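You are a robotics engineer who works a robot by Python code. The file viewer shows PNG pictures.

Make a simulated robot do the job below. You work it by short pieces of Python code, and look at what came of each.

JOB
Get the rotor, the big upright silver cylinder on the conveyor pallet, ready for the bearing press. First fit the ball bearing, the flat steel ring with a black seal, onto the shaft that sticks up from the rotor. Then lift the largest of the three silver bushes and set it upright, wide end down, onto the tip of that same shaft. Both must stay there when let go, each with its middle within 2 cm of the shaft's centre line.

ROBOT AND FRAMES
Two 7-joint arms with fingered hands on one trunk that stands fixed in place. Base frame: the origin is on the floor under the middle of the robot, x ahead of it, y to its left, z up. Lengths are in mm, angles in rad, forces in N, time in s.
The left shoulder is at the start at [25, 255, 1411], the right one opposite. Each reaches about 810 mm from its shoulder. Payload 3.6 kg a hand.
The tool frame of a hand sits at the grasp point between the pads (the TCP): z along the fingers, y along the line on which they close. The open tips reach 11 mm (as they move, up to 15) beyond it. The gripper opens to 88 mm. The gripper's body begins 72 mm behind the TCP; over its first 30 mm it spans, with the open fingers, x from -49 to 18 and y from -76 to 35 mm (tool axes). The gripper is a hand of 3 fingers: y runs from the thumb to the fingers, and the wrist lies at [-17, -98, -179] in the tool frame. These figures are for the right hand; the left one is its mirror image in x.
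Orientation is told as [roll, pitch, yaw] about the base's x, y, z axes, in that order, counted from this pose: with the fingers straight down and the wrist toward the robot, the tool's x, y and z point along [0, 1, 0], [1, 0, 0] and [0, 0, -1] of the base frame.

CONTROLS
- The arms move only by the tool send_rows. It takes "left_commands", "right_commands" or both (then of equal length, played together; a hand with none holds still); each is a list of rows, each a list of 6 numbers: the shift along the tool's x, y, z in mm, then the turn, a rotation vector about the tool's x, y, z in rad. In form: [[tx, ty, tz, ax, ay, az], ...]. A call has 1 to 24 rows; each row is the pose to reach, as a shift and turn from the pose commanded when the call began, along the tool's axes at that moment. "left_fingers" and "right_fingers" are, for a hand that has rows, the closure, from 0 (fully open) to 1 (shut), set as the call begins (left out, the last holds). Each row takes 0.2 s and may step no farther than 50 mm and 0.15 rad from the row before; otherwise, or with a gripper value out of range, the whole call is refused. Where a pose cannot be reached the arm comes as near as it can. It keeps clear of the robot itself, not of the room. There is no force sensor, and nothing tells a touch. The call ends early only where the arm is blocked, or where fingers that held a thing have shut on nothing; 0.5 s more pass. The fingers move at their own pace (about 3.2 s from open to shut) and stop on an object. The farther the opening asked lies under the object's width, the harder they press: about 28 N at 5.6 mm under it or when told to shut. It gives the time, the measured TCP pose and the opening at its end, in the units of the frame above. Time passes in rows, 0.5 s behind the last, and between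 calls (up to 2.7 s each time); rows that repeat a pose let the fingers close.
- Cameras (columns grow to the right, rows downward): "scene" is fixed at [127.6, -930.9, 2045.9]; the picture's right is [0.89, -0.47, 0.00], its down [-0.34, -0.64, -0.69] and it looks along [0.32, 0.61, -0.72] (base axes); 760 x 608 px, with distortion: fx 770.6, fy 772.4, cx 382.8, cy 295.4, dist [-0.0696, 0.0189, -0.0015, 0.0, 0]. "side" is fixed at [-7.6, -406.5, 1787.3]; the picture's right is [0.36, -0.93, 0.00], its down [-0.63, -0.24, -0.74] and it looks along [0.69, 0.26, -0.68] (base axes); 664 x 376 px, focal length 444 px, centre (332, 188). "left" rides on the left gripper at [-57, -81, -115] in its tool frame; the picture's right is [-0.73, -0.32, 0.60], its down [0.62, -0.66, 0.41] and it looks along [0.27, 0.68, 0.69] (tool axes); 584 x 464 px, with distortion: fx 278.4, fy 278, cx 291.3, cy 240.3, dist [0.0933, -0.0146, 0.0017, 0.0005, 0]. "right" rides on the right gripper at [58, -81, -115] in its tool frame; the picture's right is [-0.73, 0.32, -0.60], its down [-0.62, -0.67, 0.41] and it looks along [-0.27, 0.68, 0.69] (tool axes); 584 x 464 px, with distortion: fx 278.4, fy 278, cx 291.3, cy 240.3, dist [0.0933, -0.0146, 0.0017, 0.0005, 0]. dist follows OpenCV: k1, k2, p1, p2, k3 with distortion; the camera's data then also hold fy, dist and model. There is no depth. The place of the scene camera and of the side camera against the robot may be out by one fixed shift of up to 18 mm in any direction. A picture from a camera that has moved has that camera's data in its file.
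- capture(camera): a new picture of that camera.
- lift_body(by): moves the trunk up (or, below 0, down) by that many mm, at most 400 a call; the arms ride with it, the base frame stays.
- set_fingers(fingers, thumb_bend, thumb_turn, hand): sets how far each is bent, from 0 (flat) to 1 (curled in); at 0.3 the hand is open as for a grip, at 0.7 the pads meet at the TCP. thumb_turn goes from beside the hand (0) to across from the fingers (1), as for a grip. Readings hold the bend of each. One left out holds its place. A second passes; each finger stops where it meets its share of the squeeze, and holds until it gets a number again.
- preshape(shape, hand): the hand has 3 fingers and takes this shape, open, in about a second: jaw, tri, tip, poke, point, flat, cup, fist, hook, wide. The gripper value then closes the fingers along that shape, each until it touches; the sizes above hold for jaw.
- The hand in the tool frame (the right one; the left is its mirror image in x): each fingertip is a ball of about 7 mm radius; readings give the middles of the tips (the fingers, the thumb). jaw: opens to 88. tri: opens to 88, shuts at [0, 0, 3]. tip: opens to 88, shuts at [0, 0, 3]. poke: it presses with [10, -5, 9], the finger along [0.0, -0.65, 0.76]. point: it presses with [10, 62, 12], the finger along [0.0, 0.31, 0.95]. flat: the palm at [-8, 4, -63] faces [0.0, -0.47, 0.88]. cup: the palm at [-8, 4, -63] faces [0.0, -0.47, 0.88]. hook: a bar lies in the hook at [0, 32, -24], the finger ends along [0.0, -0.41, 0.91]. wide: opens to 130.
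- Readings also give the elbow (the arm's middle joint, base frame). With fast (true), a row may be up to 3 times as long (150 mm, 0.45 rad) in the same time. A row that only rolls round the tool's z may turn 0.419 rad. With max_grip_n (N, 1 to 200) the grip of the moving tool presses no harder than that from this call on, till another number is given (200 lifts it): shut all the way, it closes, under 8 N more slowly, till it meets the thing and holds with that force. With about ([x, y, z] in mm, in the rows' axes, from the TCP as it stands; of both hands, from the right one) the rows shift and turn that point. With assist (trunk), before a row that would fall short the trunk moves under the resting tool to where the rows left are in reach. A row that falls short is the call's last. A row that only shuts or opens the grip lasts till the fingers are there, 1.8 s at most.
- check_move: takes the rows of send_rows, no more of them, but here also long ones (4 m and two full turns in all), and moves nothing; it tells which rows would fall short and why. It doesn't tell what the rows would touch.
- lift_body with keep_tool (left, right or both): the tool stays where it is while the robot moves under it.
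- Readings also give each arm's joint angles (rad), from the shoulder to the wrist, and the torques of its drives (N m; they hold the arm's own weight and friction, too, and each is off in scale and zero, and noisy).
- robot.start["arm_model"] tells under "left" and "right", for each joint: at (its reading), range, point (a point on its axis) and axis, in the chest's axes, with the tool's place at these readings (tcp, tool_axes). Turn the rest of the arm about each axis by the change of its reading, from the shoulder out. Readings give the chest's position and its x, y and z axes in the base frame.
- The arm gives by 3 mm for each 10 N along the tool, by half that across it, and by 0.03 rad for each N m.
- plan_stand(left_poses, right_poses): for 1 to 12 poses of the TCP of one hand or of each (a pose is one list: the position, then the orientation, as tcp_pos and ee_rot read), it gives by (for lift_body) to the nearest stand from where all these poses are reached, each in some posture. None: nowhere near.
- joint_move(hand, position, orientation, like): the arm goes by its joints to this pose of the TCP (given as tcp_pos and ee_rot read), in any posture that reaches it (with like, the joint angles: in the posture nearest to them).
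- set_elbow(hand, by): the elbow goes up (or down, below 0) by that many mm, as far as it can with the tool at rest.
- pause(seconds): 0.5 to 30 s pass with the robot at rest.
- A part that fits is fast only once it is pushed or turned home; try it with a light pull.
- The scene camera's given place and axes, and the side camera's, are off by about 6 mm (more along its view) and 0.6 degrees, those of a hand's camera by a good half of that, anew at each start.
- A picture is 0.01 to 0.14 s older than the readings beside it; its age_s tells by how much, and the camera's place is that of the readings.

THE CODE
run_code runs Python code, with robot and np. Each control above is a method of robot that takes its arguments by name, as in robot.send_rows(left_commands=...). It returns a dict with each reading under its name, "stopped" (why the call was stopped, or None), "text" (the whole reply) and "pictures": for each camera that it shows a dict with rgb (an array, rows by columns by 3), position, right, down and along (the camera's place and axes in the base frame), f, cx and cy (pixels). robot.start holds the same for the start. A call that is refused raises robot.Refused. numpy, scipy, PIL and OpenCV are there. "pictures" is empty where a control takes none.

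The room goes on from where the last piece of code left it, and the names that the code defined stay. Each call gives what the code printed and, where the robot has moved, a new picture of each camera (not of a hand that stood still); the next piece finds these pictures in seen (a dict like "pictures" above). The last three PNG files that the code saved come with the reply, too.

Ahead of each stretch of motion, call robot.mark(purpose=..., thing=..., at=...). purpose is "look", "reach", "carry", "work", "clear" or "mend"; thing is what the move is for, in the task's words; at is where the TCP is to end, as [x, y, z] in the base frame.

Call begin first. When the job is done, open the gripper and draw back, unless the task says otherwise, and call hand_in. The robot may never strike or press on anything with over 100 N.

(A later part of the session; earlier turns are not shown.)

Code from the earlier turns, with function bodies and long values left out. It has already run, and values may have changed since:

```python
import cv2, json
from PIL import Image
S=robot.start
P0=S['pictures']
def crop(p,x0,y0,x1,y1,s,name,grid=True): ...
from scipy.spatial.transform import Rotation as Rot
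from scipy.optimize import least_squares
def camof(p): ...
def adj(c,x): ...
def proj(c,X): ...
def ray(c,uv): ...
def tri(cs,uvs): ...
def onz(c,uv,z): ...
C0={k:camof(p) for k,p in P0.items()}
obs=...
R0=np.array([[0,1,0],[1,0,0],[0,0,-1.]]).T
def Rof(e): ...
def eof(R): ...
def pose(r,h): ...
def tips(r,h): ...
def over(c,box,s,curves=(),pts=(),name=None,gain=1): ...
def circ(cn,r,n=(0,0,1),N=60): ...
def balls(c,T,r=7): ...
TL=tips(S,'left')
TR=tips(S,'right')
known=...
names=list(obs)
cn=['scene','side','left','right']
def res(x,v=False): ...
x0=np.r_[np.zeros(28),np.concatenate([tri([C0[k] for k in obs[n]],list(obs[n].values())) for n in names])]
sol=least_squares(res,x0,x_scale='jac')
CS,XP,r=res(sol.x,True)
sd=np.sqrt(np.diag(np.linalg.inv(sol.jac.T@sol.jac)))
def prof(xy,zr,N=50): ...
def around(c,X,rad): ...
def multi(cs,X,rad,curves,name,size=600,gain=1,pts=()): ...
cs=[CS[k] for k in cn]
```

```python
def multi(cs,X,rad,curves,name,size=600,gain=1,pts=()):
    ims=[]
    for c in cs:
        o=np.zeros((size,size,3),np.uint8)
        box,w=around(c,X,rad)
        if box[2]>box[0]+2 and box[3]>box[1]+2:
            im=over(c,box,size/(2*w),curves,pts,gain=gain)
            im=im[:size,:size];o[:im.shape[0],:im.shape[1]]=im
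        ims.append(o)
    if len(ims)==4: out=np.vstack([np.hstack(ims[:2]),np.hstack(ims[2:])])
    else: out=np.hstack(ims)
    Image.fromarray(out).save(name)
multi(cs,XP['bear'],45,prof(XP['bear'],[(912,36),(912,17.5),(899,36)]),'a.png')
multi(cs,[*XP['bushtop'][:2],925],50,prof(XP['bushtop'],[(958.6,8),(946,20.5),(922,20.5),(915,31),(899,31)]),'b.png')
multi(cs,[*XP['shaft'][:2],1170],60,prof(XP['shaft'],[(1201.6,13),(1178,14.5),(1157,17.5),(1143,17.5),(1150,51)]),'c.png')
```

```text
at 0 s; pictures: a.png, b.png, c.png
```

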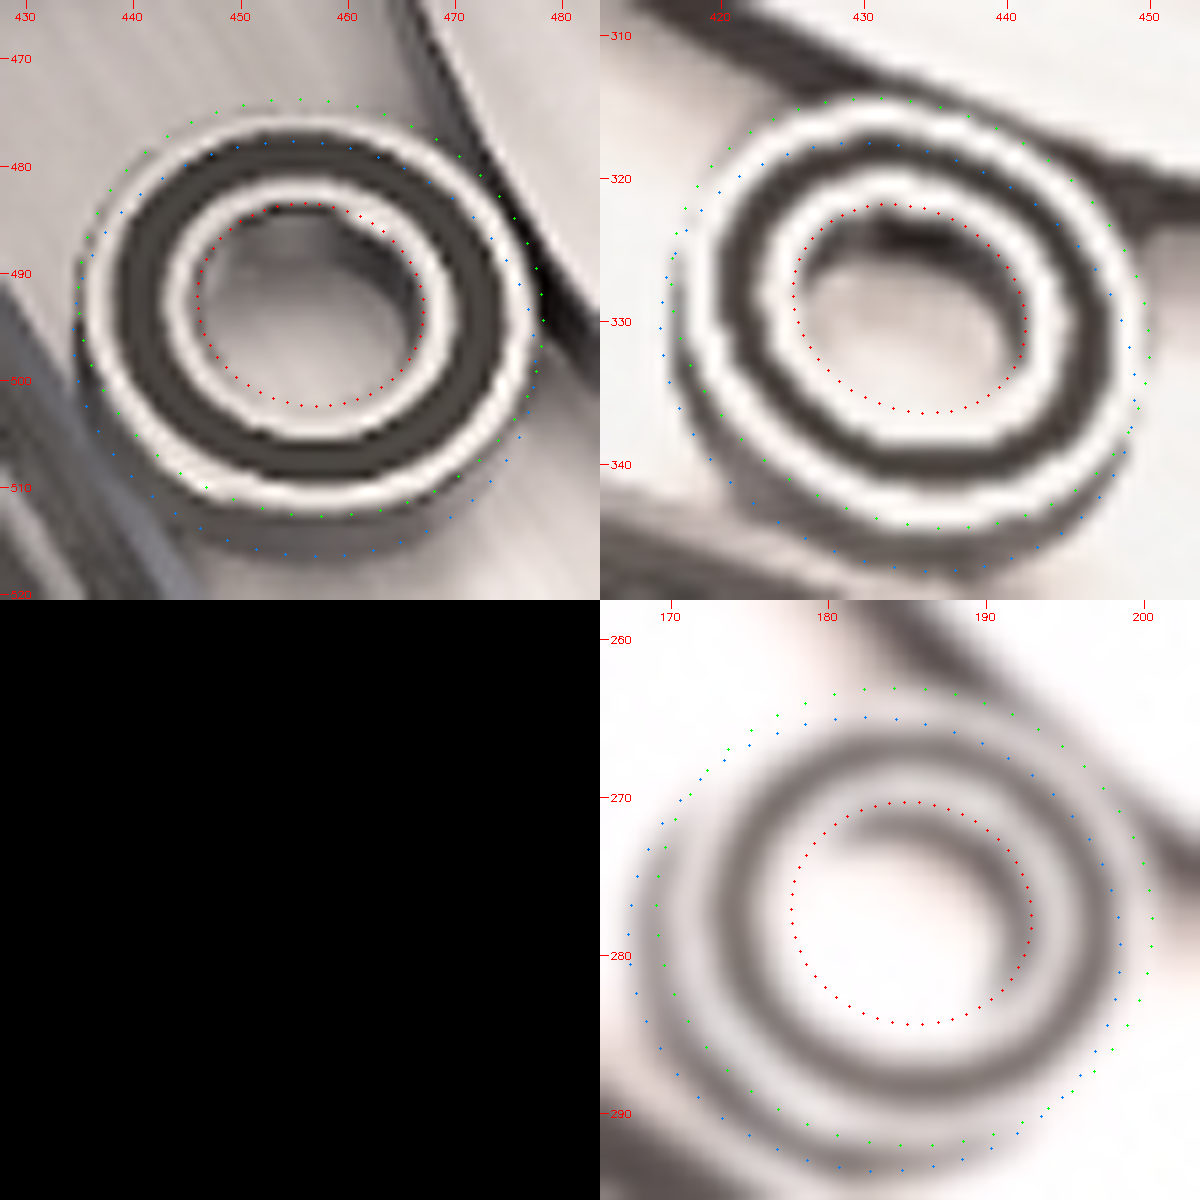

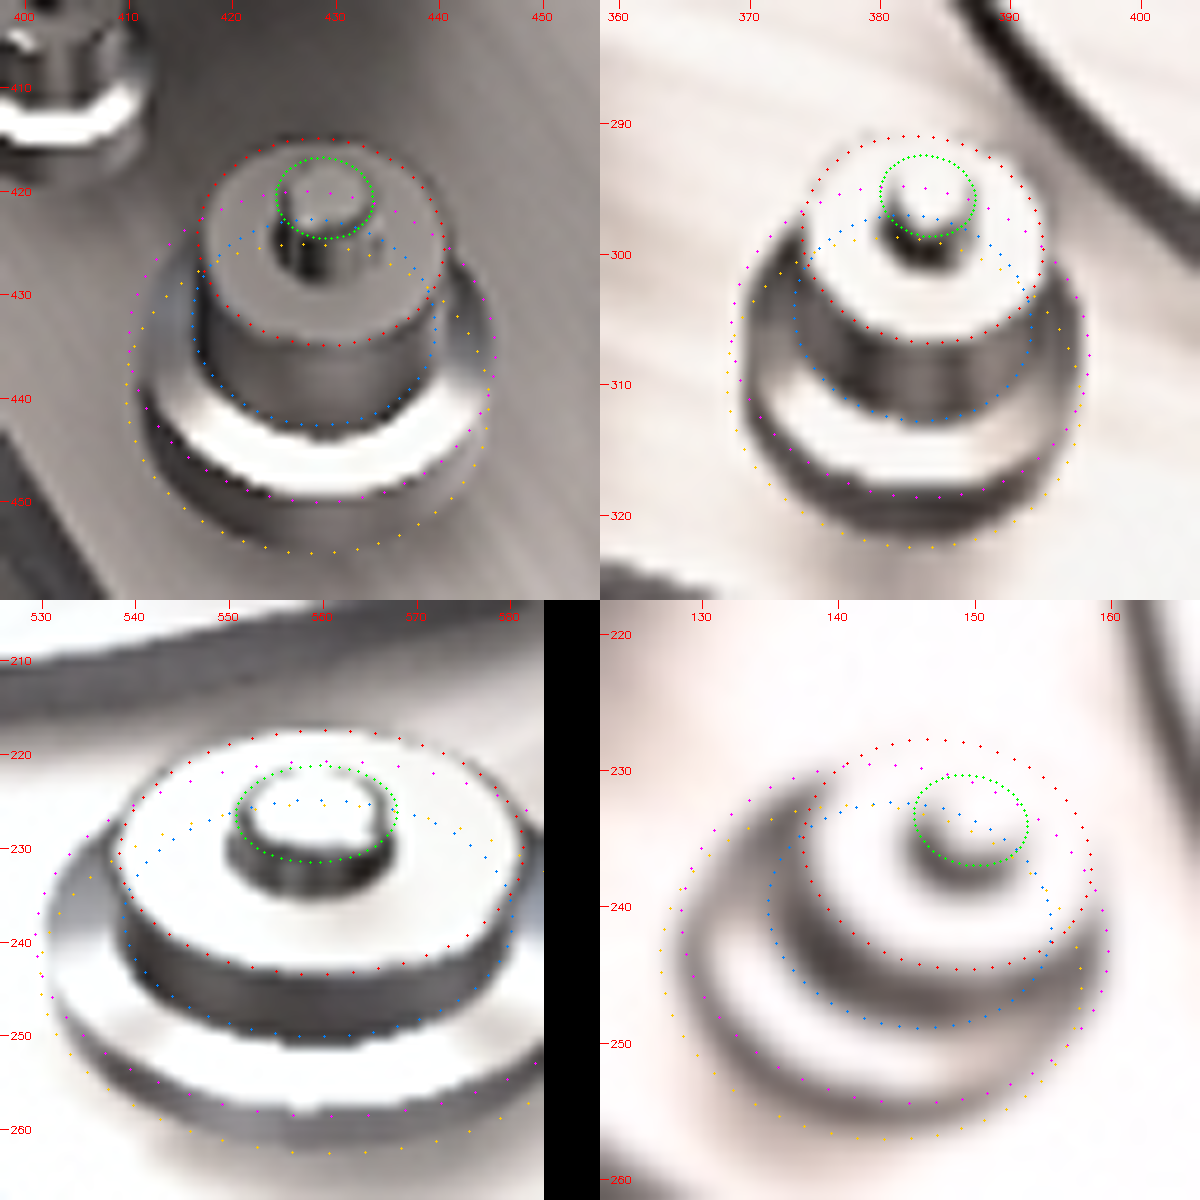

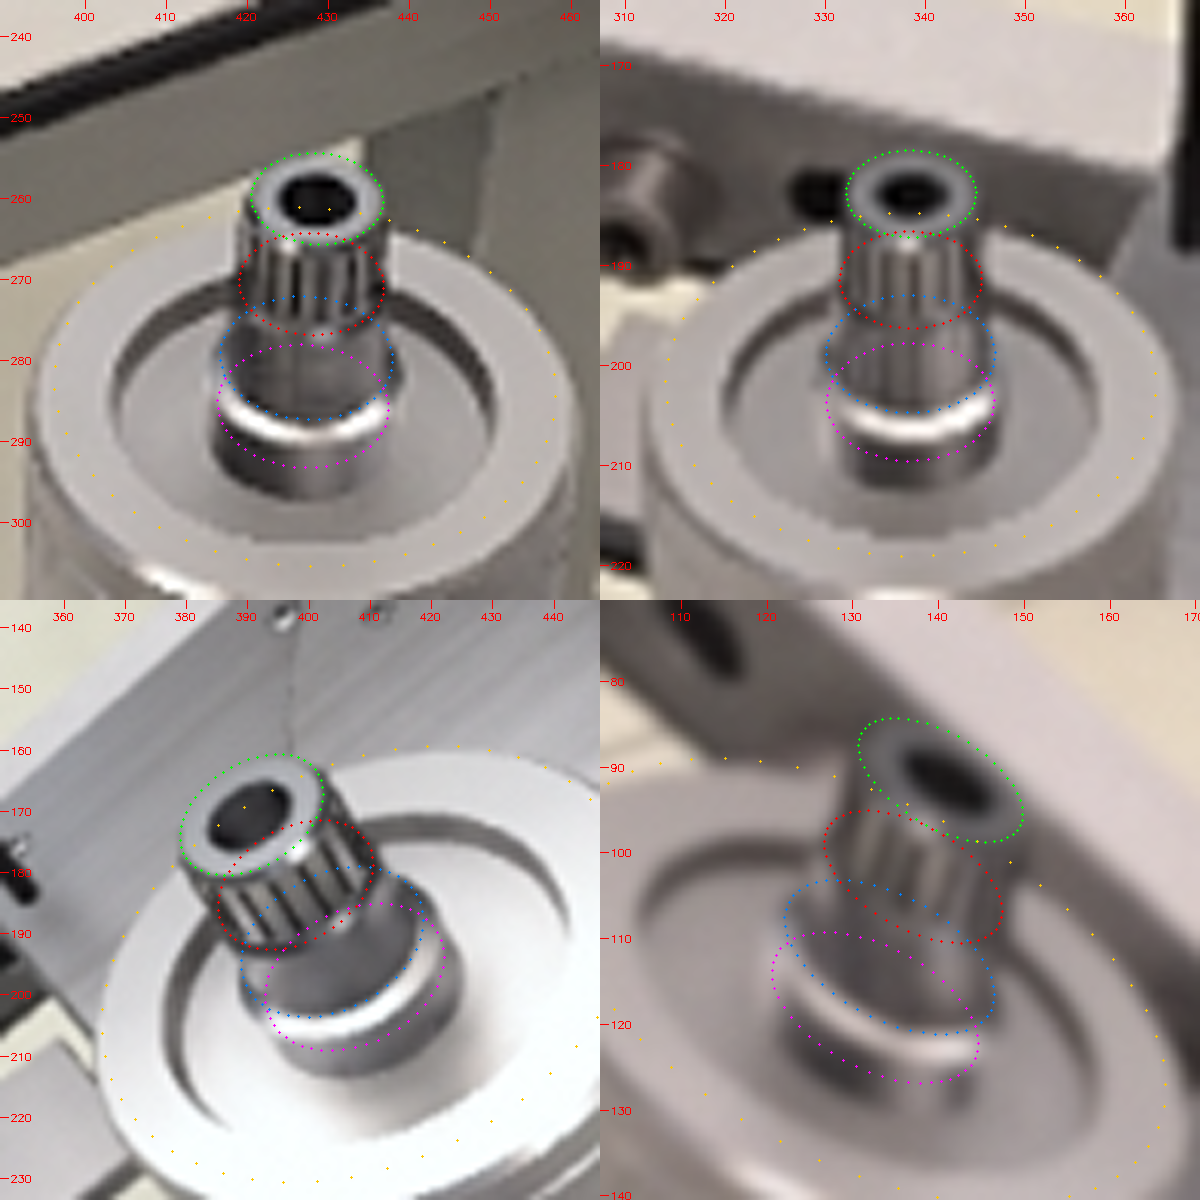

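```python
dc=(XP['B']+XP['G'])/2;print(dc)
over(CS['scene'],(350,330,720,600),3,[circ(dc,200,N=200),circ(dc-[0,0,10],200,N=200)],name='a.png')
print(onz(CS['scene'],[(358.5,378),(450,527),(498,606)],899))
for yaw in [1.0,1.2,1.4,1.57]:
    print(yaw,robot.plan_stand(right_poses=[[552,-428,910,0,0,yaw]])['text'])
for yaw in [0,.4,.8,1.2]:
    print(yaw,'bush',robot.plan_stand(right_poses=[[565,-308,935,0,0,yaw]])['text'])
    print(yaw,'shaft',robot.plan_stand(right_poses=[[626,-180,1270,0,0,yaw],[626,-180,1165,0,0,yaw]])['text'])
    print(yaw,'all',robot.plan_stand(right_poses=[[552,-428,910,0,0,1.25],[565,-308,935,0,0,yaw],[626,-180,1270,0,0,yaw],[626,-180,1165,0,0,yaw]])['text'])
```

```text
[ 798.07  -440.236  918.07 ]
[[ 519.163 -129.963  899.   ]
 [ 514.718 -469.94   899.   ]
 [ 511.801 -615.809  899.   ]]
1.0 by: -400.0
1.2 by: -500.0
1.4 by: -500.0
1.57 by: -500.0
0 bush by: -100.0
0 shaft by: 0.0
0 all by: -200.0
0.4 bush by: -200.0
0.4 shaft by: 0.0
0.4 all by: -200.0
0.8 bush by: -200.0
0.8 shaft by: -100.0
0.8 all by: -200.0
1.2 bush by: -300.0
1.2 shaft by: None
1.2 all by: None
at 0 s; pictures: scene, side, a.png
```

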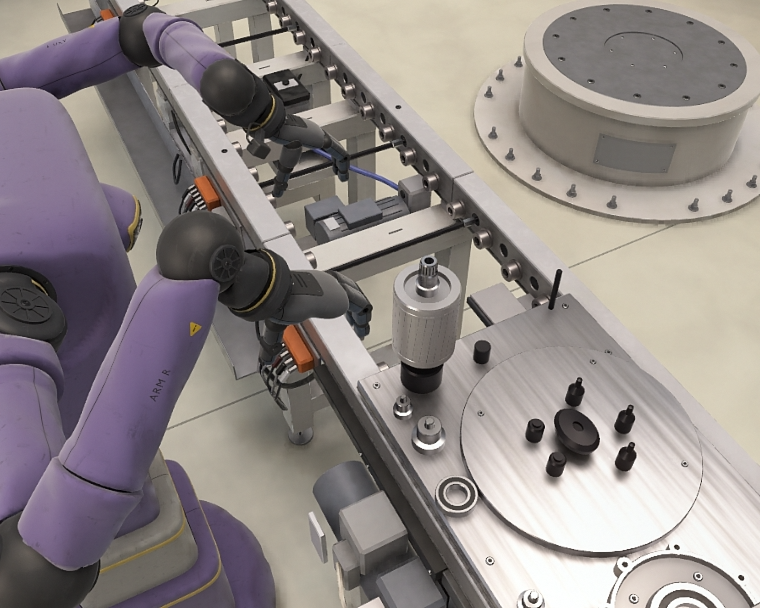

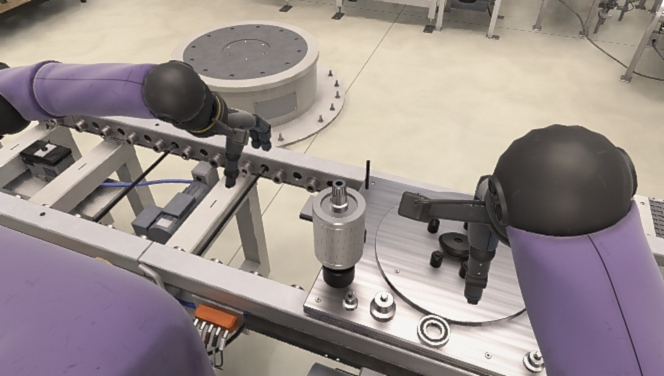

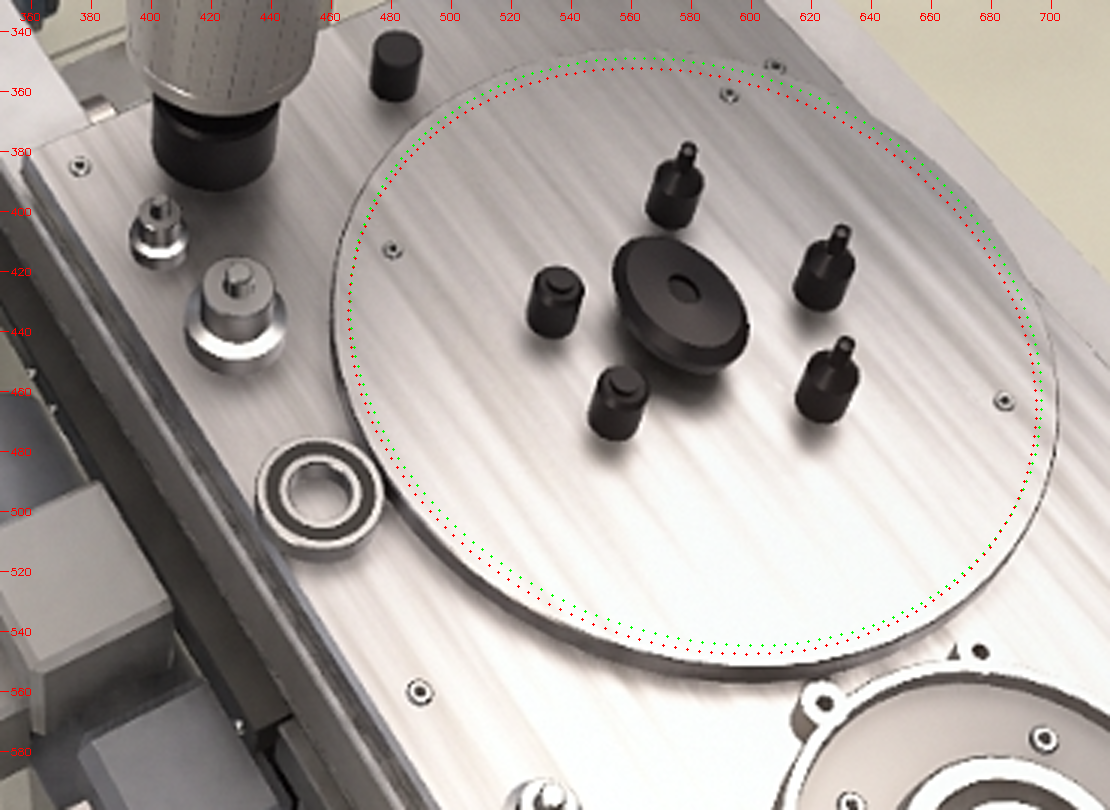

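```python
AM=S['arm_model']
def fk(q,h='right'):
    m=AM[h];R=np.eye(3);t=np.zeros(3);pts=[]
    for i in range(7):
        p=np.array(m['point'][i]);a=np.array(m['axis'][i]);pts.append(R@p+t)
        Ri=Rot.from_rotvec(a/np.linalg.norm(a)*(q[i]-m['at'][i])).as_matrix()
        t=t+R@(p-Ri@p);R=R@Ri
    return R@np.array(m['tcp'])+t,R@np.array(m['tool_axes']).T,np.array(pts)
def ik(p,R,q0,cp,cR,h='right'):
    rg=np.array(AM[h]['range'])
    def f(q):
        a,B,_=fk(q,h);return np.r_[(cR@a+cp-p),300*Rot.from_matrix(cR@B@R.T).as_rotvec(),2*(q-q0)]
    s=least_squares(f,np.clip(q0,rg[:,0]+.02,rg[:,1]-.02),bounds=(rg[:,0],rg[:,1]));return s.x,np.linalg.norm(s.fun[:6])
cp=np.array(S['chest position']);cR=np.array(S['chest axes']).T
for by,yw in [(-160,-1.36),(-220,-1.36),(-220,1.26)]:
    print(by,yw);q=np.array(AM['right']['at']);c=cp+[0,0,by]
    W=np.array([[320,-441,1446+by,0],[552,-428,1000,yw],[552,-428,912,yw],[552,-400,1240,yw/2],[626,-180,1240,.4],[626,-180,1165,.4],[626,-180,1270,.4],[560,-308,1250,.2],[565,-308,935,.2]])
    for a,b in zip(W[:-1],W[1:]):
        for s in np.linspace(0,1,10):
            w=a+(b-a)*s;q,e=ik(w[:3],Rof([0,0,w[3]]),q,c,cR)
        print(b,q.round(2),round(e,1),(cR@fk(q)[2][3]+c).round())
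```

```text
-160 -1.36
[ 552.   -428.   1000.     -1.36] [ 0.99  0.68 -0.8   1.37  0.38 -1.9   1.61] 0.0 [ 249. -435. 1125.]
[ 552.   -428.    912.     -1.36] [ 0.88  0.63 -0.84  1.24  0.32 -1.71  1.68] 0.0 [ 239. -422. 1094.]
[ 552.   -400.   1240.     -0.68] [ 1.43  0.75 -0.73  1.49  0.67 -1.98  0.91] 0.0 [ 267. -454. 1235.]
[ 626.  -180.  1240.     0.4] [ 1.53  0.33 -0.75  1.08  0.97 -1.58  0.12] 0.0 [ 327. -337. 1255.]
[ 626.  -180.  1165.     0.4] [ 1.36  0.39 -0.77  1.22  0.94 -1.49  0.16] 0.0 [ 319. -354. 1204.]
[ 626.  -180.  1270.     0.4] [ 1.6   0.3  -0.75  1.    0.98 -1.61  0.1 ] 0.0 [ 329. -328. 1278.]
[ 560.  -308.  1250.     0.2] [ 1.41  0.68 -0.64  1.47  1.03 -1.75  0.28] 0.0 [ 279. -438. 1231.]
[ 565.  -308.   935.     0.2] [ 0.75  0.74 -0.72  1.52  0.8  -1.1   0.3 ] 0.0 [ 205. -452. 1087.]
-220 -1.36
[ 552.   -428.   1000.     -1.36] [ 1.13  0.72 -0.86  1.4   0.47 -1.99  1.6 ] 0.0 [ 258. -444. 1100.]
[ 552.   -428.    912.     -1.36] [ 0.99  0.7  -0.89  1.34  0.42 -1.83  1.68] 0.0 [ 246. -438. 1064.]
[ 552.   -400.   1240.     -0.68] [ 1.63  0.71 -0.82  1.35  0.72 -2.01  0.86] 0.0 [ 274. -443. 1223.]
[ 626.  -180.  1240.     0.4] [ 1.7   0.28 -0.79  0.9   1.03 -1.61  0.07] 0.0 [ 327. -320. 1247.]
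[ 626.  -180.  1165.     0.4] [ 1.51  0.36 -0.8   1.12  1.   -1.55  0.15] 0.0 [ 325. -345. 1188.]
[ 626.  -180.  1270.     0.4] [ 1.79  0.23 -0.79  0.77  1.03 -1.63  0.02] 0.0 [ 323. -305. 1274.]
[ 560.  -308.  1250.     0.2] [ 1.6   0.63 -0.7   1.32  1.07 -1.8   0.24] 0.0 [ 287. -425. 1218.]
[ 565.  -308.   935.     0.2] [ 0.88  0.8  -0.76  1.59  0.88 -1.21  0.34] 0.0 [ 216. -465. 1057.]
-220 1.26
[ 552.   -428.   1000.      1.26] [ 1.24  0.73 -0.65  0.74  1.52 -1.68 -1.34] 0.0 [ 263. -450. 1131.]
[ 552.   -428.    912.      1.26] [ 1.12  0.68 -0.66  0.63  1.52 -1.55 -1.49] 0.0 [ 263. -438. 1099.]
[ 552.   -400.   1240.      0.63] [ 1.64  0.74 -0.66  1.    1.32 -1.78 -0.43] 0.0 [ 266. -452. 1228.]
[ 626.  -180.  1240.     0.4] [ 1.71  0.29 -0.83  0.9   1.07 -1.6   0.08] 0.0 [ 325. -323. 1250.]
[ 626.  -180.  1165.     0.4] [ 1.52  0.37 -0.84  1.12  1.04 -1.53  0.16] 0.0 [ 324. -349. 1193.]
[ 626.  -180.  1270.     0.4] [ 1.8   0.24 -0.83  0.77  1.07 -1.61  0.03] 0.0 [ 322. -308. 1277.]
[ 560.  -308.  1250.     0.2] [ 1.62  0.65 -0.75  1.32  1.11 -1.78  0.26] 0.0 [ 284. -429. 1222.]
[ 565.  -308.   935.     0.2] [ 0.91  0.82 -0.82  1.59  0.9  -1.18  0.37] 0.0 [ 216. -469. 1066.]
at 0 s; pictures: none, as the robot has not moved
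```

```python
robot.mark(purpose='reach',thing='ball bearing',at=[552,-428,913])
r1=robot.lift_body(by=-220)
print(r1['text'])
```

```text
t: 3.4
left_tcp_pos: [470.7, -75.0, 1122.7]
left_ee_rot: [0.002, 0.001, 0.0]
left_opening: 87.6
left_shape: jaw
left_bend: [0.3, 0.3, 0.97]
left_fingertips: [[-9.6, 50.9, 2.7], [9.9, 50.8, 3.4], [0.5, -51.1, 1.5]]
left_joint angles: [1.569, -0.094, -1.093, 1.63, 0.756, -2.018, 1.337]
left_joint torques: [12.09, 0.55, 5.89, 2.72, -0.18, 0.35, 0.2]
left_elbow: [366.9, 198.4, 1168.7]
right_tcp_pos: [320.4, -440.9, 1226.0]
right_ee_rot: [0.002, -0.001, 0.001]
right_opening: 87.8
right_shape: jaw
right_bend: [0.3, 0.3, 0.97]
right_fingertips: [[10.2, 50.8, 2.5], [-11.0, 50.8, 2.7], [-0.2, -50.8, 1.0]]
right_joint angles: [1.14, 1.955, -0.349, 2.152, 1.902, -1.429, 0.419]
right_joint torques: [1.13, 4.25, 3.74, -1.6, -0.2, 0.42, 0.04]
right_elbow: [-18.5, -546.2, 1269.0]
trunk travel left (down, up): [-332.0, 425.0]
chest position: [42.9, -2.1, 1189.6]
chest axes: [[0.9942, 0.0002, -0.1074], [0.0, 1.0, 0.0015], [0.1074, -0.0015, 0.9942]]
at 3 s; pictures: scene, right, left, side
```

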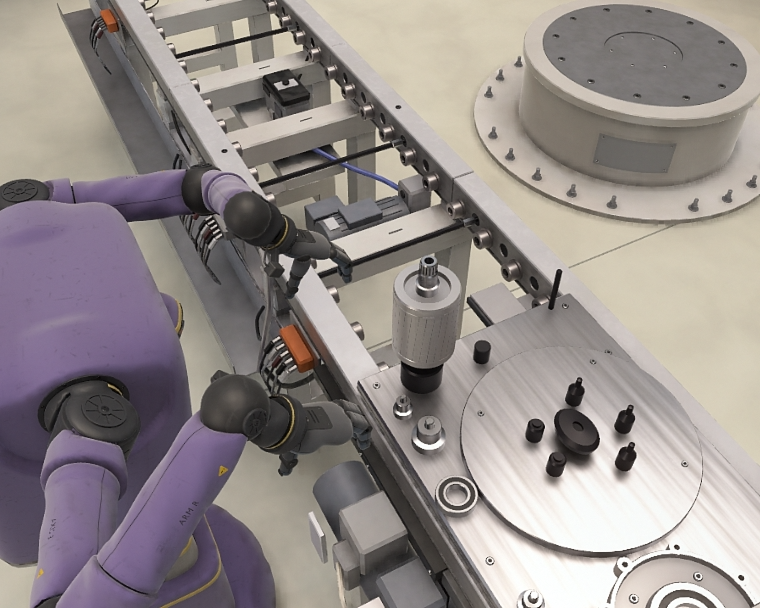

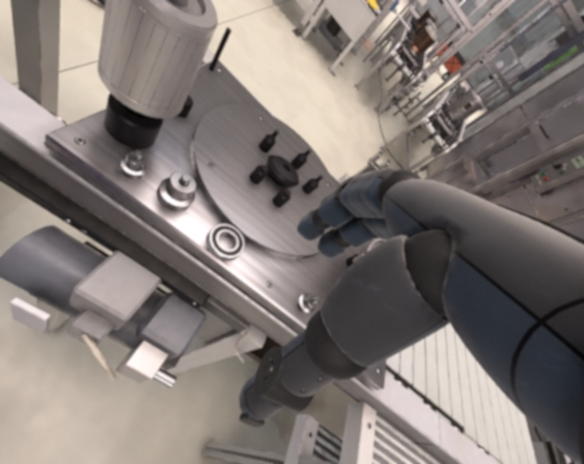

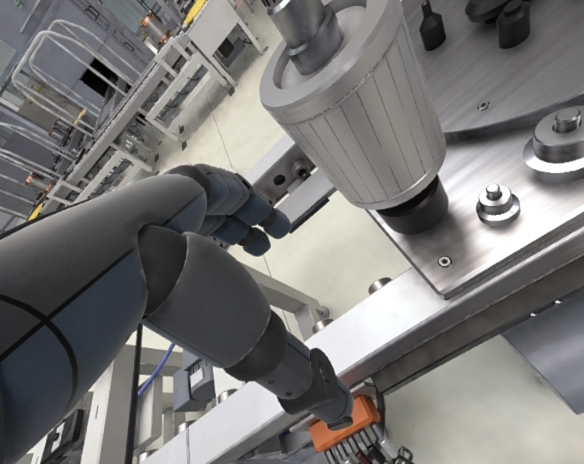

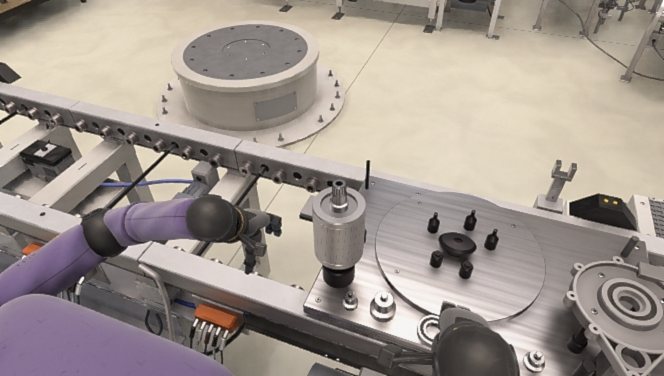

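```python
P1=dict(seen);X0=sol.x.copy()
def cal(k,p):
    if k in('scene','side'):
        c=dict(CS[k]);c['rgb']=p['rgb'];return c
    return adj(camof(p),CX[k])
CX={'left':X0[12:18],'right':X0[18:24]}
cmd=list(pose(r1,'right'))
def torows(ps,Rs,base=None):
    p0,Rr=base or cmd
    return [list(map(float,np.r_[Rr.T@(p-p0),Rot.from_matrix(Rr.T@R).as_rotvec()])) for p,R in zip(ps,Rs)]
def ease(n):
    t=np.arange(1,n+1)/n; return .35*t+.65*(1-np.cos(np.pi*t))/2
def bez(Pts,s):
    Pts=[np.array(p,float) for p in Pts]
    while len(Pts)>1: Pts=[a+(b-a)*s for a,b in zip(Pts[:-1],Pts[1:])]
    return Pts[0]
def path(ctrl,e,n,rs=(0,1)):
    p0,Ra=cmd;Rb=Rof(e) if e is not None else Ra
    u=np.linspace(0,1,400);D=np.array([bez([p0]+list(ctrl),s) for s in u]);L=np.r_[0,np.cumsum(np.linalg.norm(np.diff(D,axis=0),axis=1)+1e-9)]
    s=ease(n);ps=np.stack([np.interp(s*L[-1],L,D[:,i]) for i in range(3)],1)
    rv=Rot.from_matrix(Ra.T@Rb).as_rotvec();sr=np.clip((s-rs[0])/(rs[1]-rs[0]),0,1)
    return ps,[Ra@Rot.from_rotvec(rv*k).as_matrix() for k in sr]
def show(r):
    for k in ['t','stopped','right_tcp_pos','right_ee_rot','right_opening','right_fingertips','right_joint angles','right_joint torques','right_elbow','chest position']: print(k,r.get(k))
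def go(pr,**kw):
    global cmd
    r=robot.send_rows(right_commands=torows(*pr),**kw);cmd=[pr[0][-1].copy(),pr[1][-1]];show(r);print('cmd',cmd[0],eof(cmd[1]));return r
pr=path([[520,-428,1150],[552,-428,1050],[552,-428,913]],[0,0,1.33],18,(0,.85))
print(robot.check_move(right_commands=torows(*pr))['text'])
over(cal('left',P1['left']),(340,0,584,300),4,pts=list(XP.values()),name='a.png')
over(cal('right',P1['right']),(50,10,340,320),4,pts=list(XP.values()),name='b.png');
```

```text
every row is in reach
right fingertips at the last pose, as now bent (base frame): [[553.0, -377.0, 911.0], [572.0, -382.0, 911.0], [538.0, -478.0, 913.0]]
at 3 s; pictures: scene, side, a.png, b.png
```

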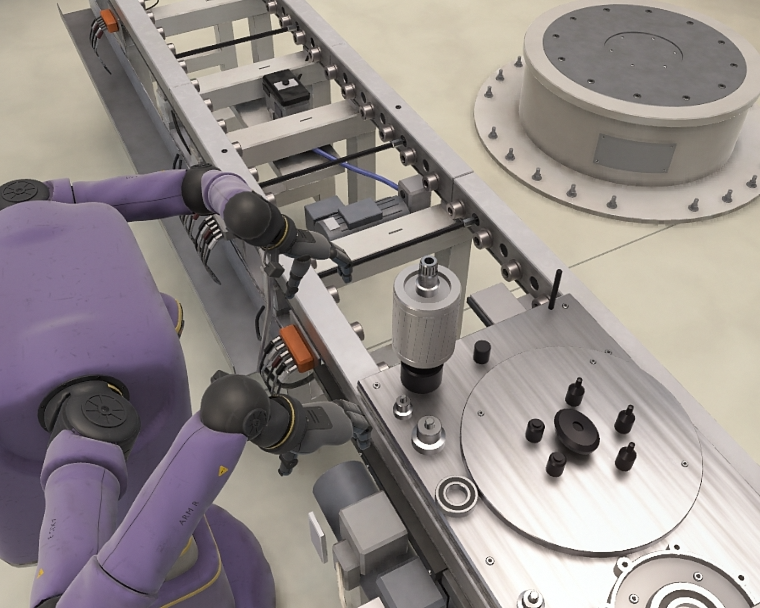

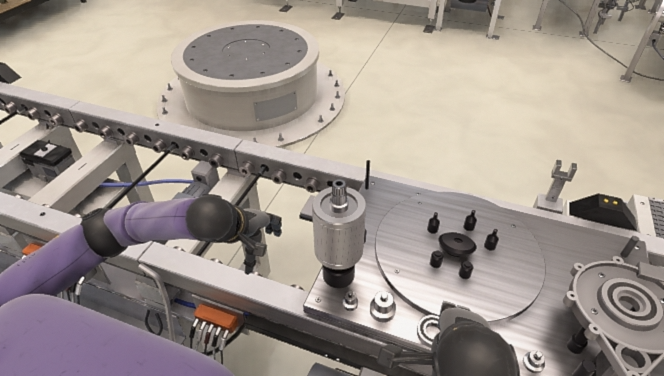

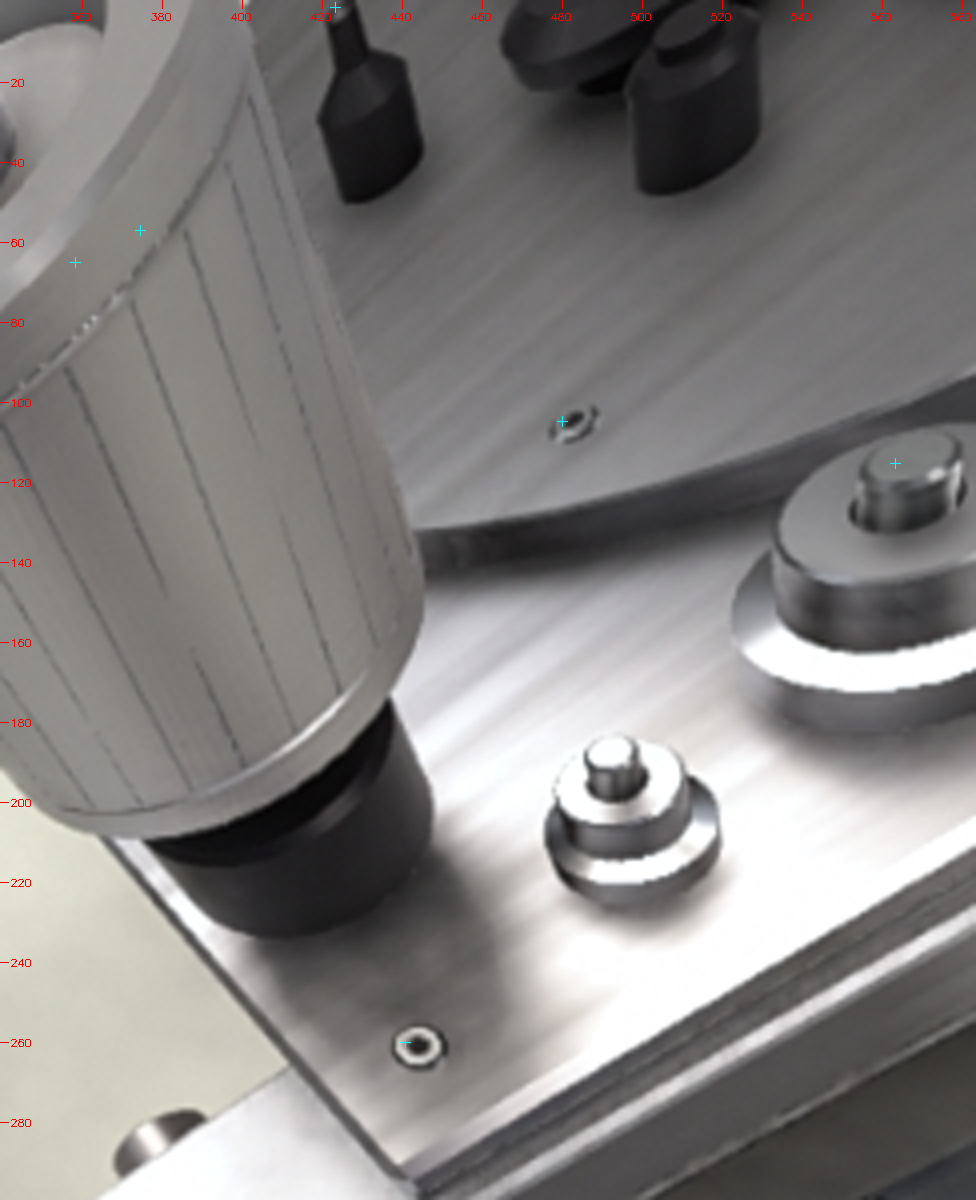

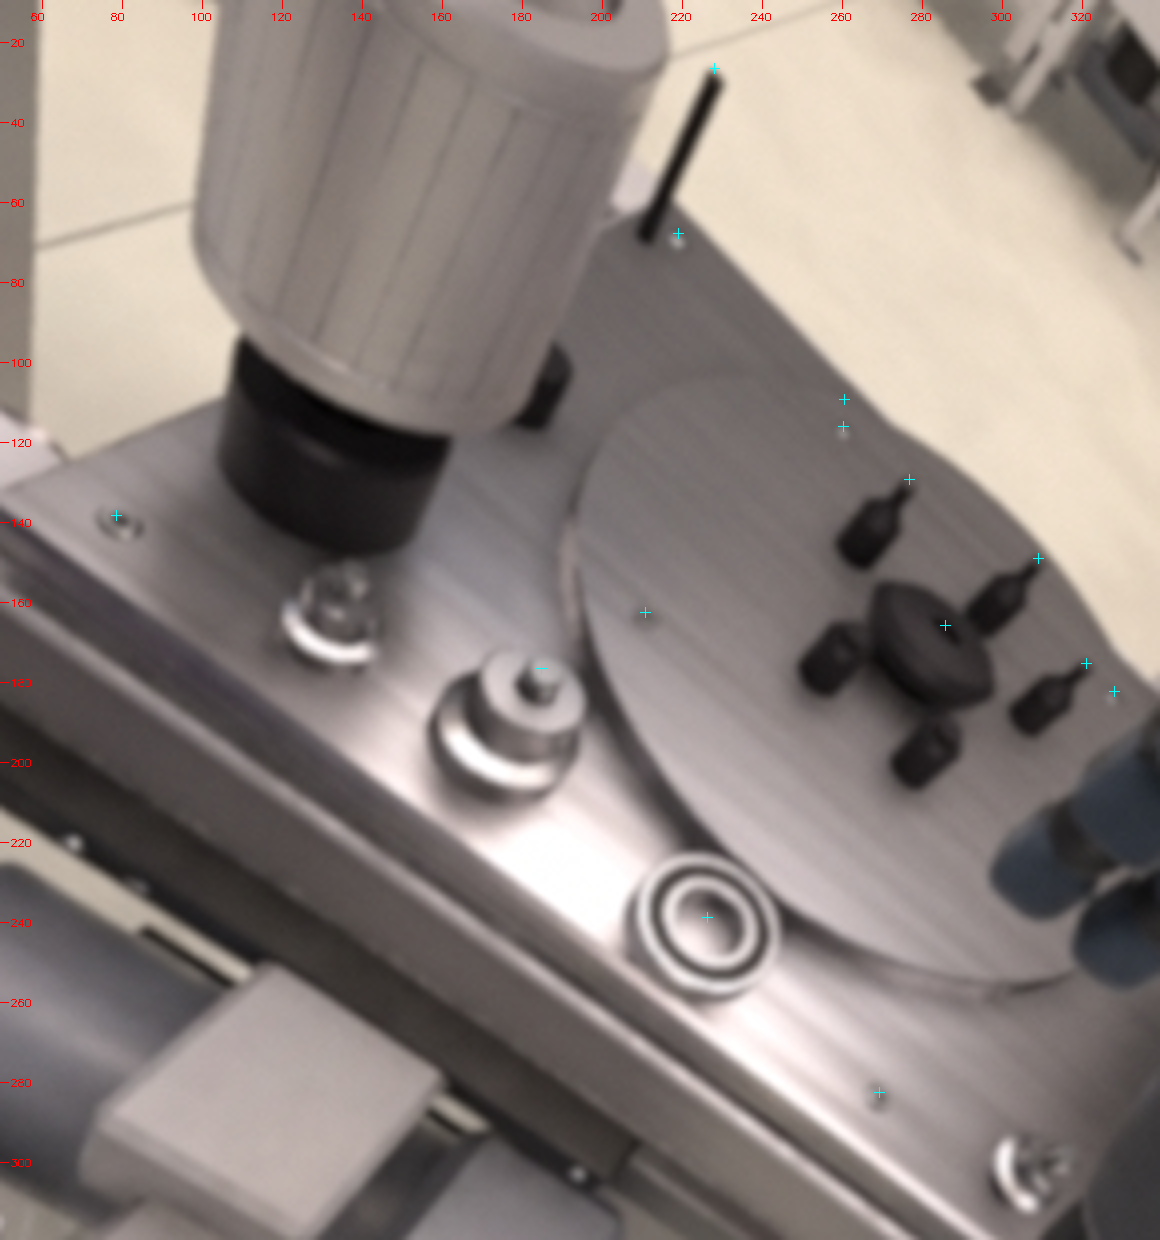

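```python
robot.mark(purpose='reach',thing='ball bearing',at=[551,-428,913])
pr=path([[500,-428,1140],[551,-428,1060],[551,-428,965]],[0,0,1.33],15,(0,.95))
r2=go(pr,right_fingers=0)
```

```text
t 7.6
stopped None
right_tcp_pos [549.0, -428.3, 965.8]
right_ee_rot [0.003, 0.004, 1.328]
right_opening 87.8
right_fingertips [[10.2, 50.8, 2.5], [-11.0, 50.8, 2.7], [-0.2, -50.8, 1.0]]
right_joint angles [1.101, 0.836, -0.529, 1.031, 1.566, -1.693, -1.295]
right_joint torques [17.81, 4.99, 3.9, 1.95, 0.44, 0.12, 0.05]
right_elbow [257.3, -474.3, 1089.9]
chest position [44.6, -1.7, 1189.8]
cmd [ 551. -428.  965.] [0.   0.   1.33]
at 8 s; pictures: scene, right, side
```

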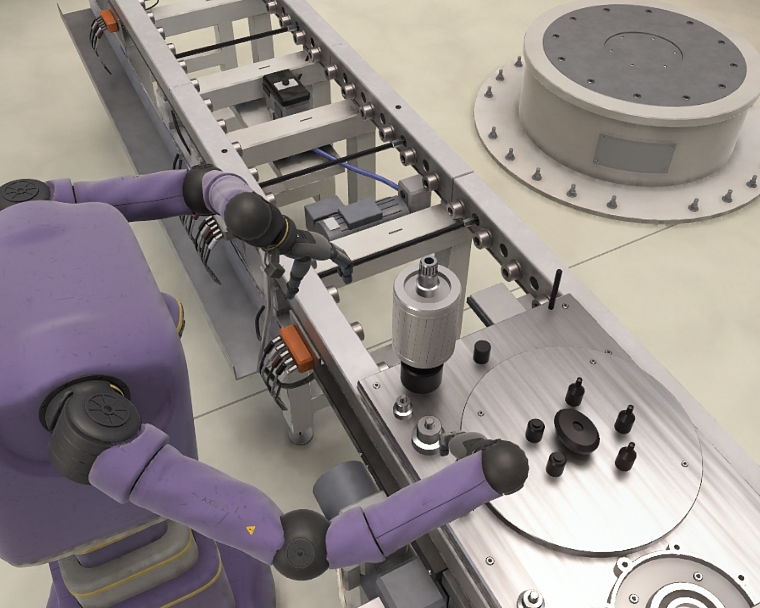

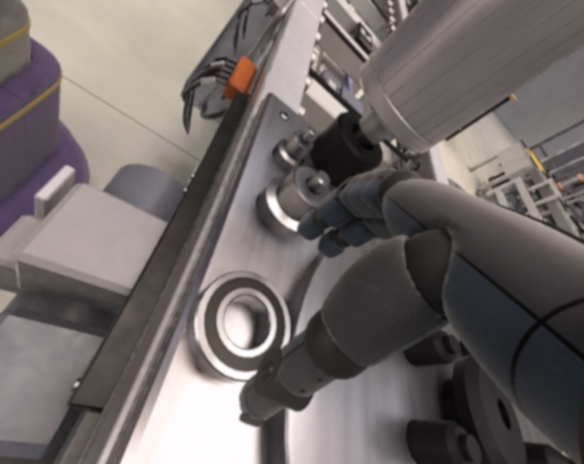

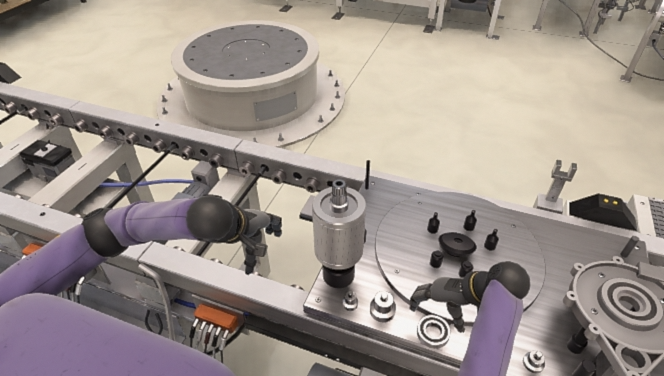

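```python
P2=dict(seen)
c=cal('right',P2['right'])
over(c,(180,255,310,395),8,prof(XP['bear'],[(912,36),(912,17.5),(899,36)]),name='a.png')
over(c,(245,90,395,245),7,prof(XP['bushtop'],[(958.6,8),(946,20.5),(922,20.5),(915,29.5),(899,29.5)]),pts=[XP['A']],name='b.png')
c=cal('side',P2['side'])
over(c,(395,260,495,360),10,balls(c,tips(r2,'right')),name='c.png');
print(P2['right']['position'],r2['pictures']['right']['position'] if 'right' in r2['pictures'] else None)
for r,P in [(S,P0),(r1,P1),(r2,P2)]:
    p,R=pose(r,'right');c=camof(P['right']);print(R.T@(c['t']-p),(c['R']@R).ravel())
```

```text
[ 475.6 -494.7 1080.7] None
[  56.711  -79.86  -115.807] [-0.735  0.318 -0.599 -0.623 -0.666  0.411 -0.269  0.675  0.687]
[  57.014  -80.927 -116.267] [-0.736  0.317 -0.598 -0.621 -0.668  0.409 -0.27   0.673  0.689]
[  55.627  -82.558 -114.404] [-0.734  0.318 -0.6   -0.624 -0.665  0.411 -0.268  0.676  0.686]
at 8 s; pictures: a.png, b.png, c.png
```

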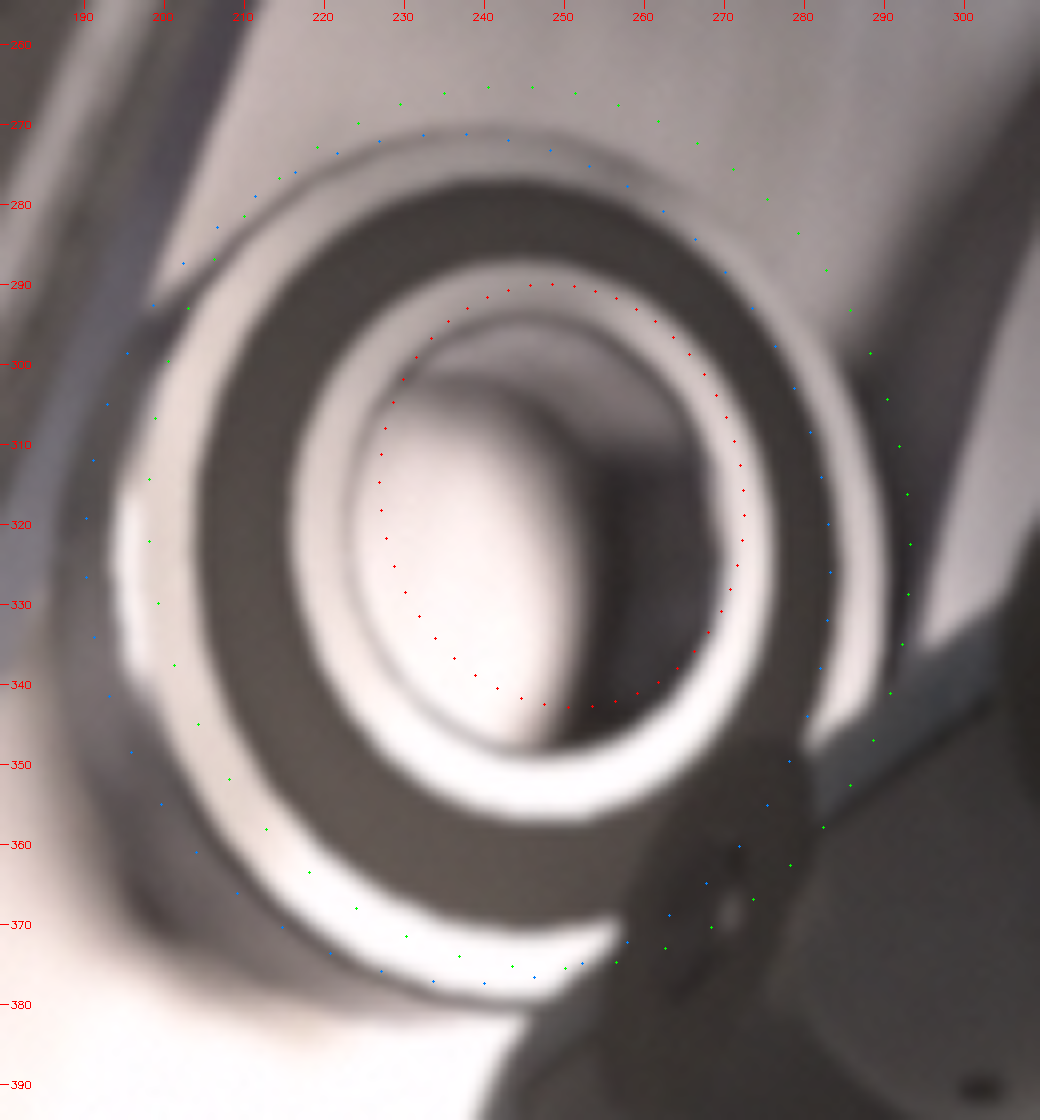

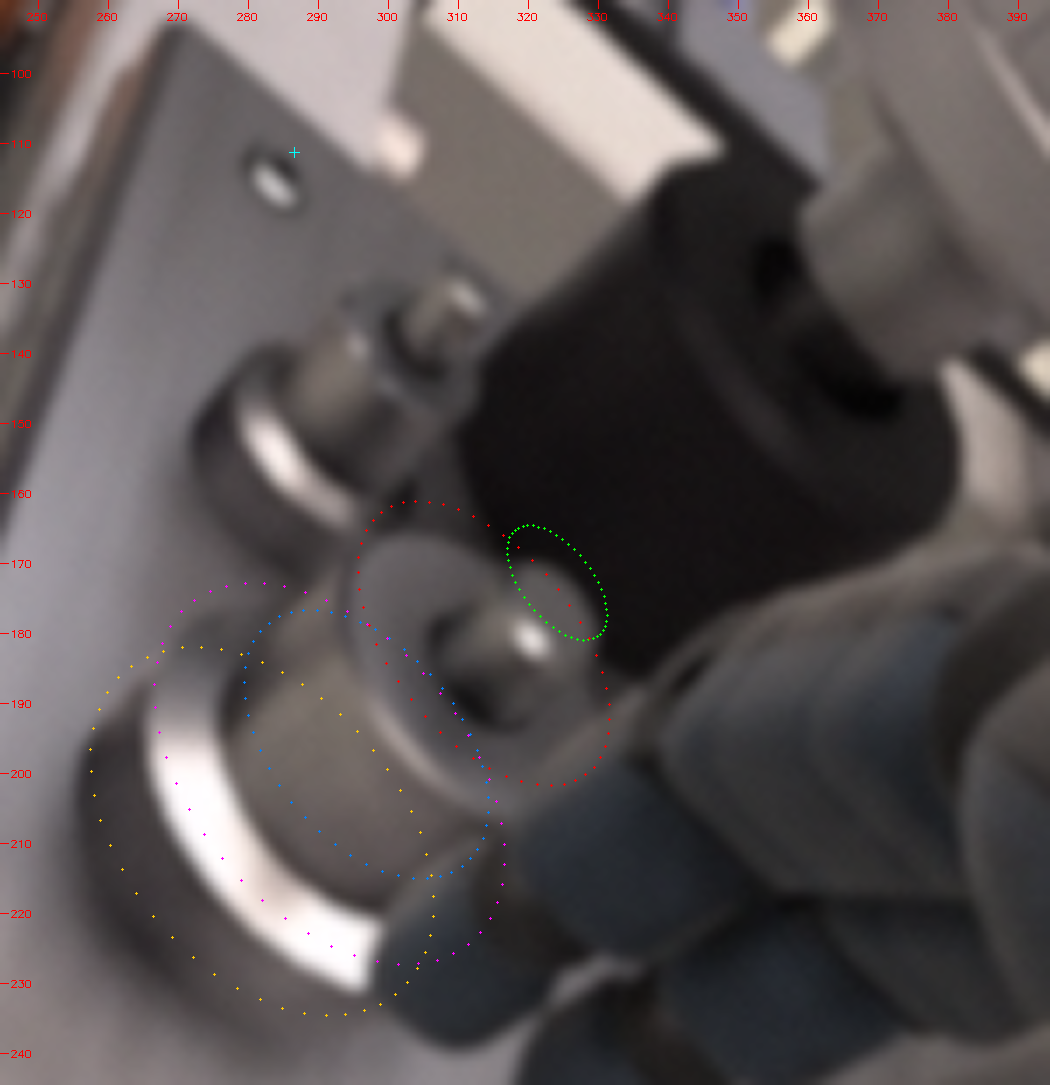

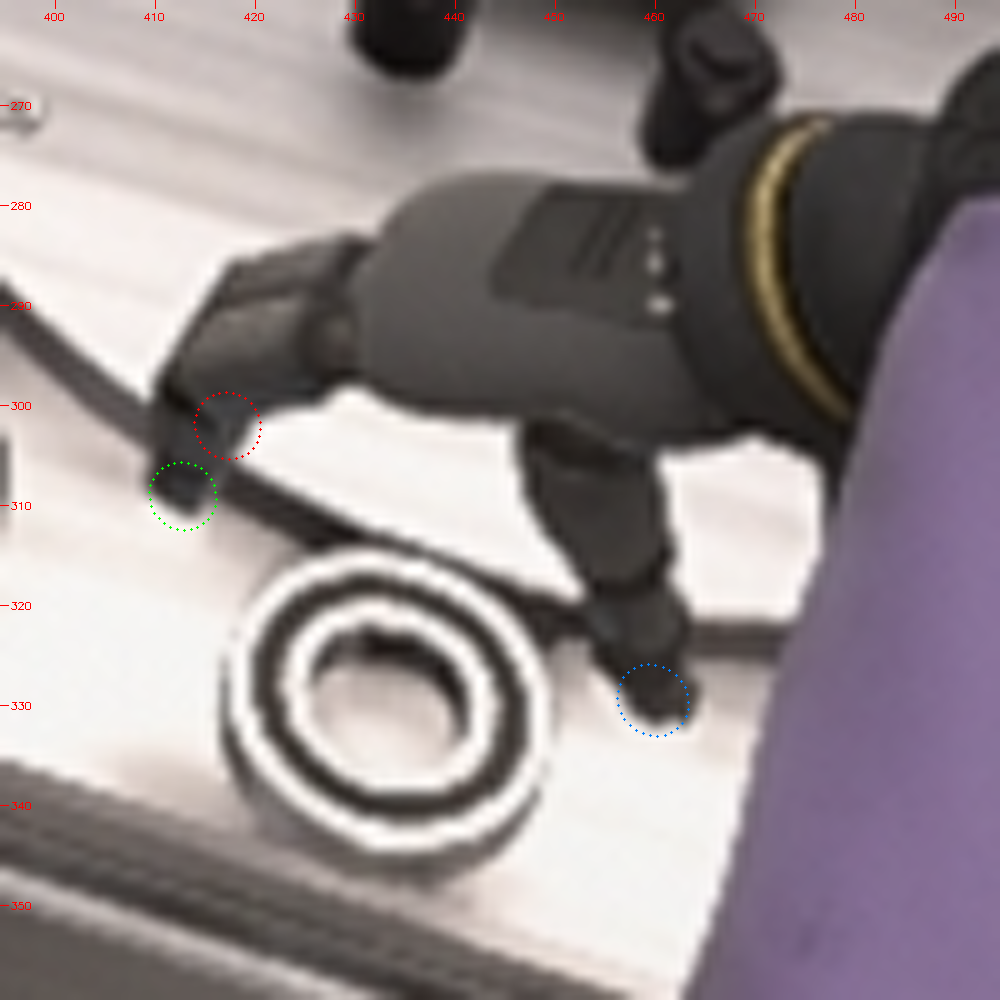

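```python
rc=robot.capture(camera='right');show(rc);print(rc['pictures']['right']['position'])
from scipy.ndimage import map_coordinates, gaussian_filter
def gray(c): return c['rgb'].astype(float).mean(2)
def edges(c,cn_,r,pol,w=2.5,n=(0,0,1),N=72,thr=4):
    # radial edge search; pol=+1: brighter outward
    g=gray(c);U=circ([0,0,0],1,n,N);out=[]
    rr=np.linspace(r-w,r+w,41)
    for u in U:
        uv=proj(c,np.array(cn_)+np.outer(rr,u))
        if uv.min()<1 or uv[:,0].max()>g.shape[1]-2 or uv[:,1].max()>g.shape[0]-2: continue
        v=map_coordinates(g,[uv[:,1],uv[:,0]],order=3,prefilter=False)
        L=np.linalg.norm(uv[1]-uv[0]);d=np.gradient(v)/L; d=d*pol if pol else abs(d)
        i=d.argmax()
        if 1<i<39 and d[i]>thr: out.append(uv[i])
    return np.array(out)
def fitc(c,E,z):
    # concentric circles on plane z
    Q=[onz(c,e,z)[:,:2] for e in E]
    m=np.vstack(Q).mean(0)
    f=lambda x: np.concatenate([np.linalg.norm(q-x[:2],axis=1)-x[2+i] for i,q in enumerate(Q)])
    s=least_squares(f,np.r_[m,[np.linalg.norm(q-m,axis=1).mean() for q in Q]],loss='soft_l1',f_scale=.2)
    s=least_squares(f,s.x,loss='cauchy',f_scale=.2)
    return s.x,np.median(abs(s.fun))
def bearfit(c,X):
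    X=np.array(X,float);rs=[22.3,30.5]
    for it in range(3):
        E=[edges(c,X,rs[0],-1,3),edges(c,X,rs[1],1,3)]
        x,e=fitc(c,E,X[2]);X[:2]=x[:2];rs=x[2:]
    return X,rs,e,[len(k) for k in E],proj(c,X)[0]
V={'scene':CS['scene'],'side':CS['side'],'right0':CS['right'],'right1':cal('right',P1['right']),'right2':cal('right',P2['right'])}
BF={}
for k,g in [('scene',(456.4,493.3)),('side',(433.1,329.4)),('right0',(185.2,277.3)),('right1',(226.5,240)),('right2',(246,321))]:
    BF[k]=bearfit(V[k],onz(V[k],g,914)[0]);print(k,BF[k])
```

```text
t None
stopped None
right_tcp_pos None
right_ee_rot None
right_opening None
right_fingertips None
right_joint angles None
right_joint torques None
right_elbow None
chest position None
[ 475.6 -494.7 1080.7]
scene (array([ 550.516, -428.713,  914.   ]), array([22.439, 30.593]), np.float64(0.1485197363473496), [72, 72], array([456.28 , 493.117]))
side (array([ 550.654, -428.289,  914.   ]), array([23.248, 29.693]), np.float64(0.167726076299628), [72, 72], array([433.466, 329.087]))
right0 (array([ 551.067, -428.72 ,  914.   ]), array([23.222, 29.549]), np.float64(0.15753048662182678), [72, 72], array([185.867, 277.49 ]))
right1 (array([ 548.729, -429.836,  914.   ]), array([23.347, 29.309]), np.float64(0.14367193912724652), [72, 72], array([227.372, 239.975]))
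right2 (array([ 549.591, -432.159,  914.   ]), array([22.199, 29.752]), np.float64(0.007592062487095319), [72, 64], array([248.092, 320.092]))
at 8 s; pictures: none, as the robot has not moved
```

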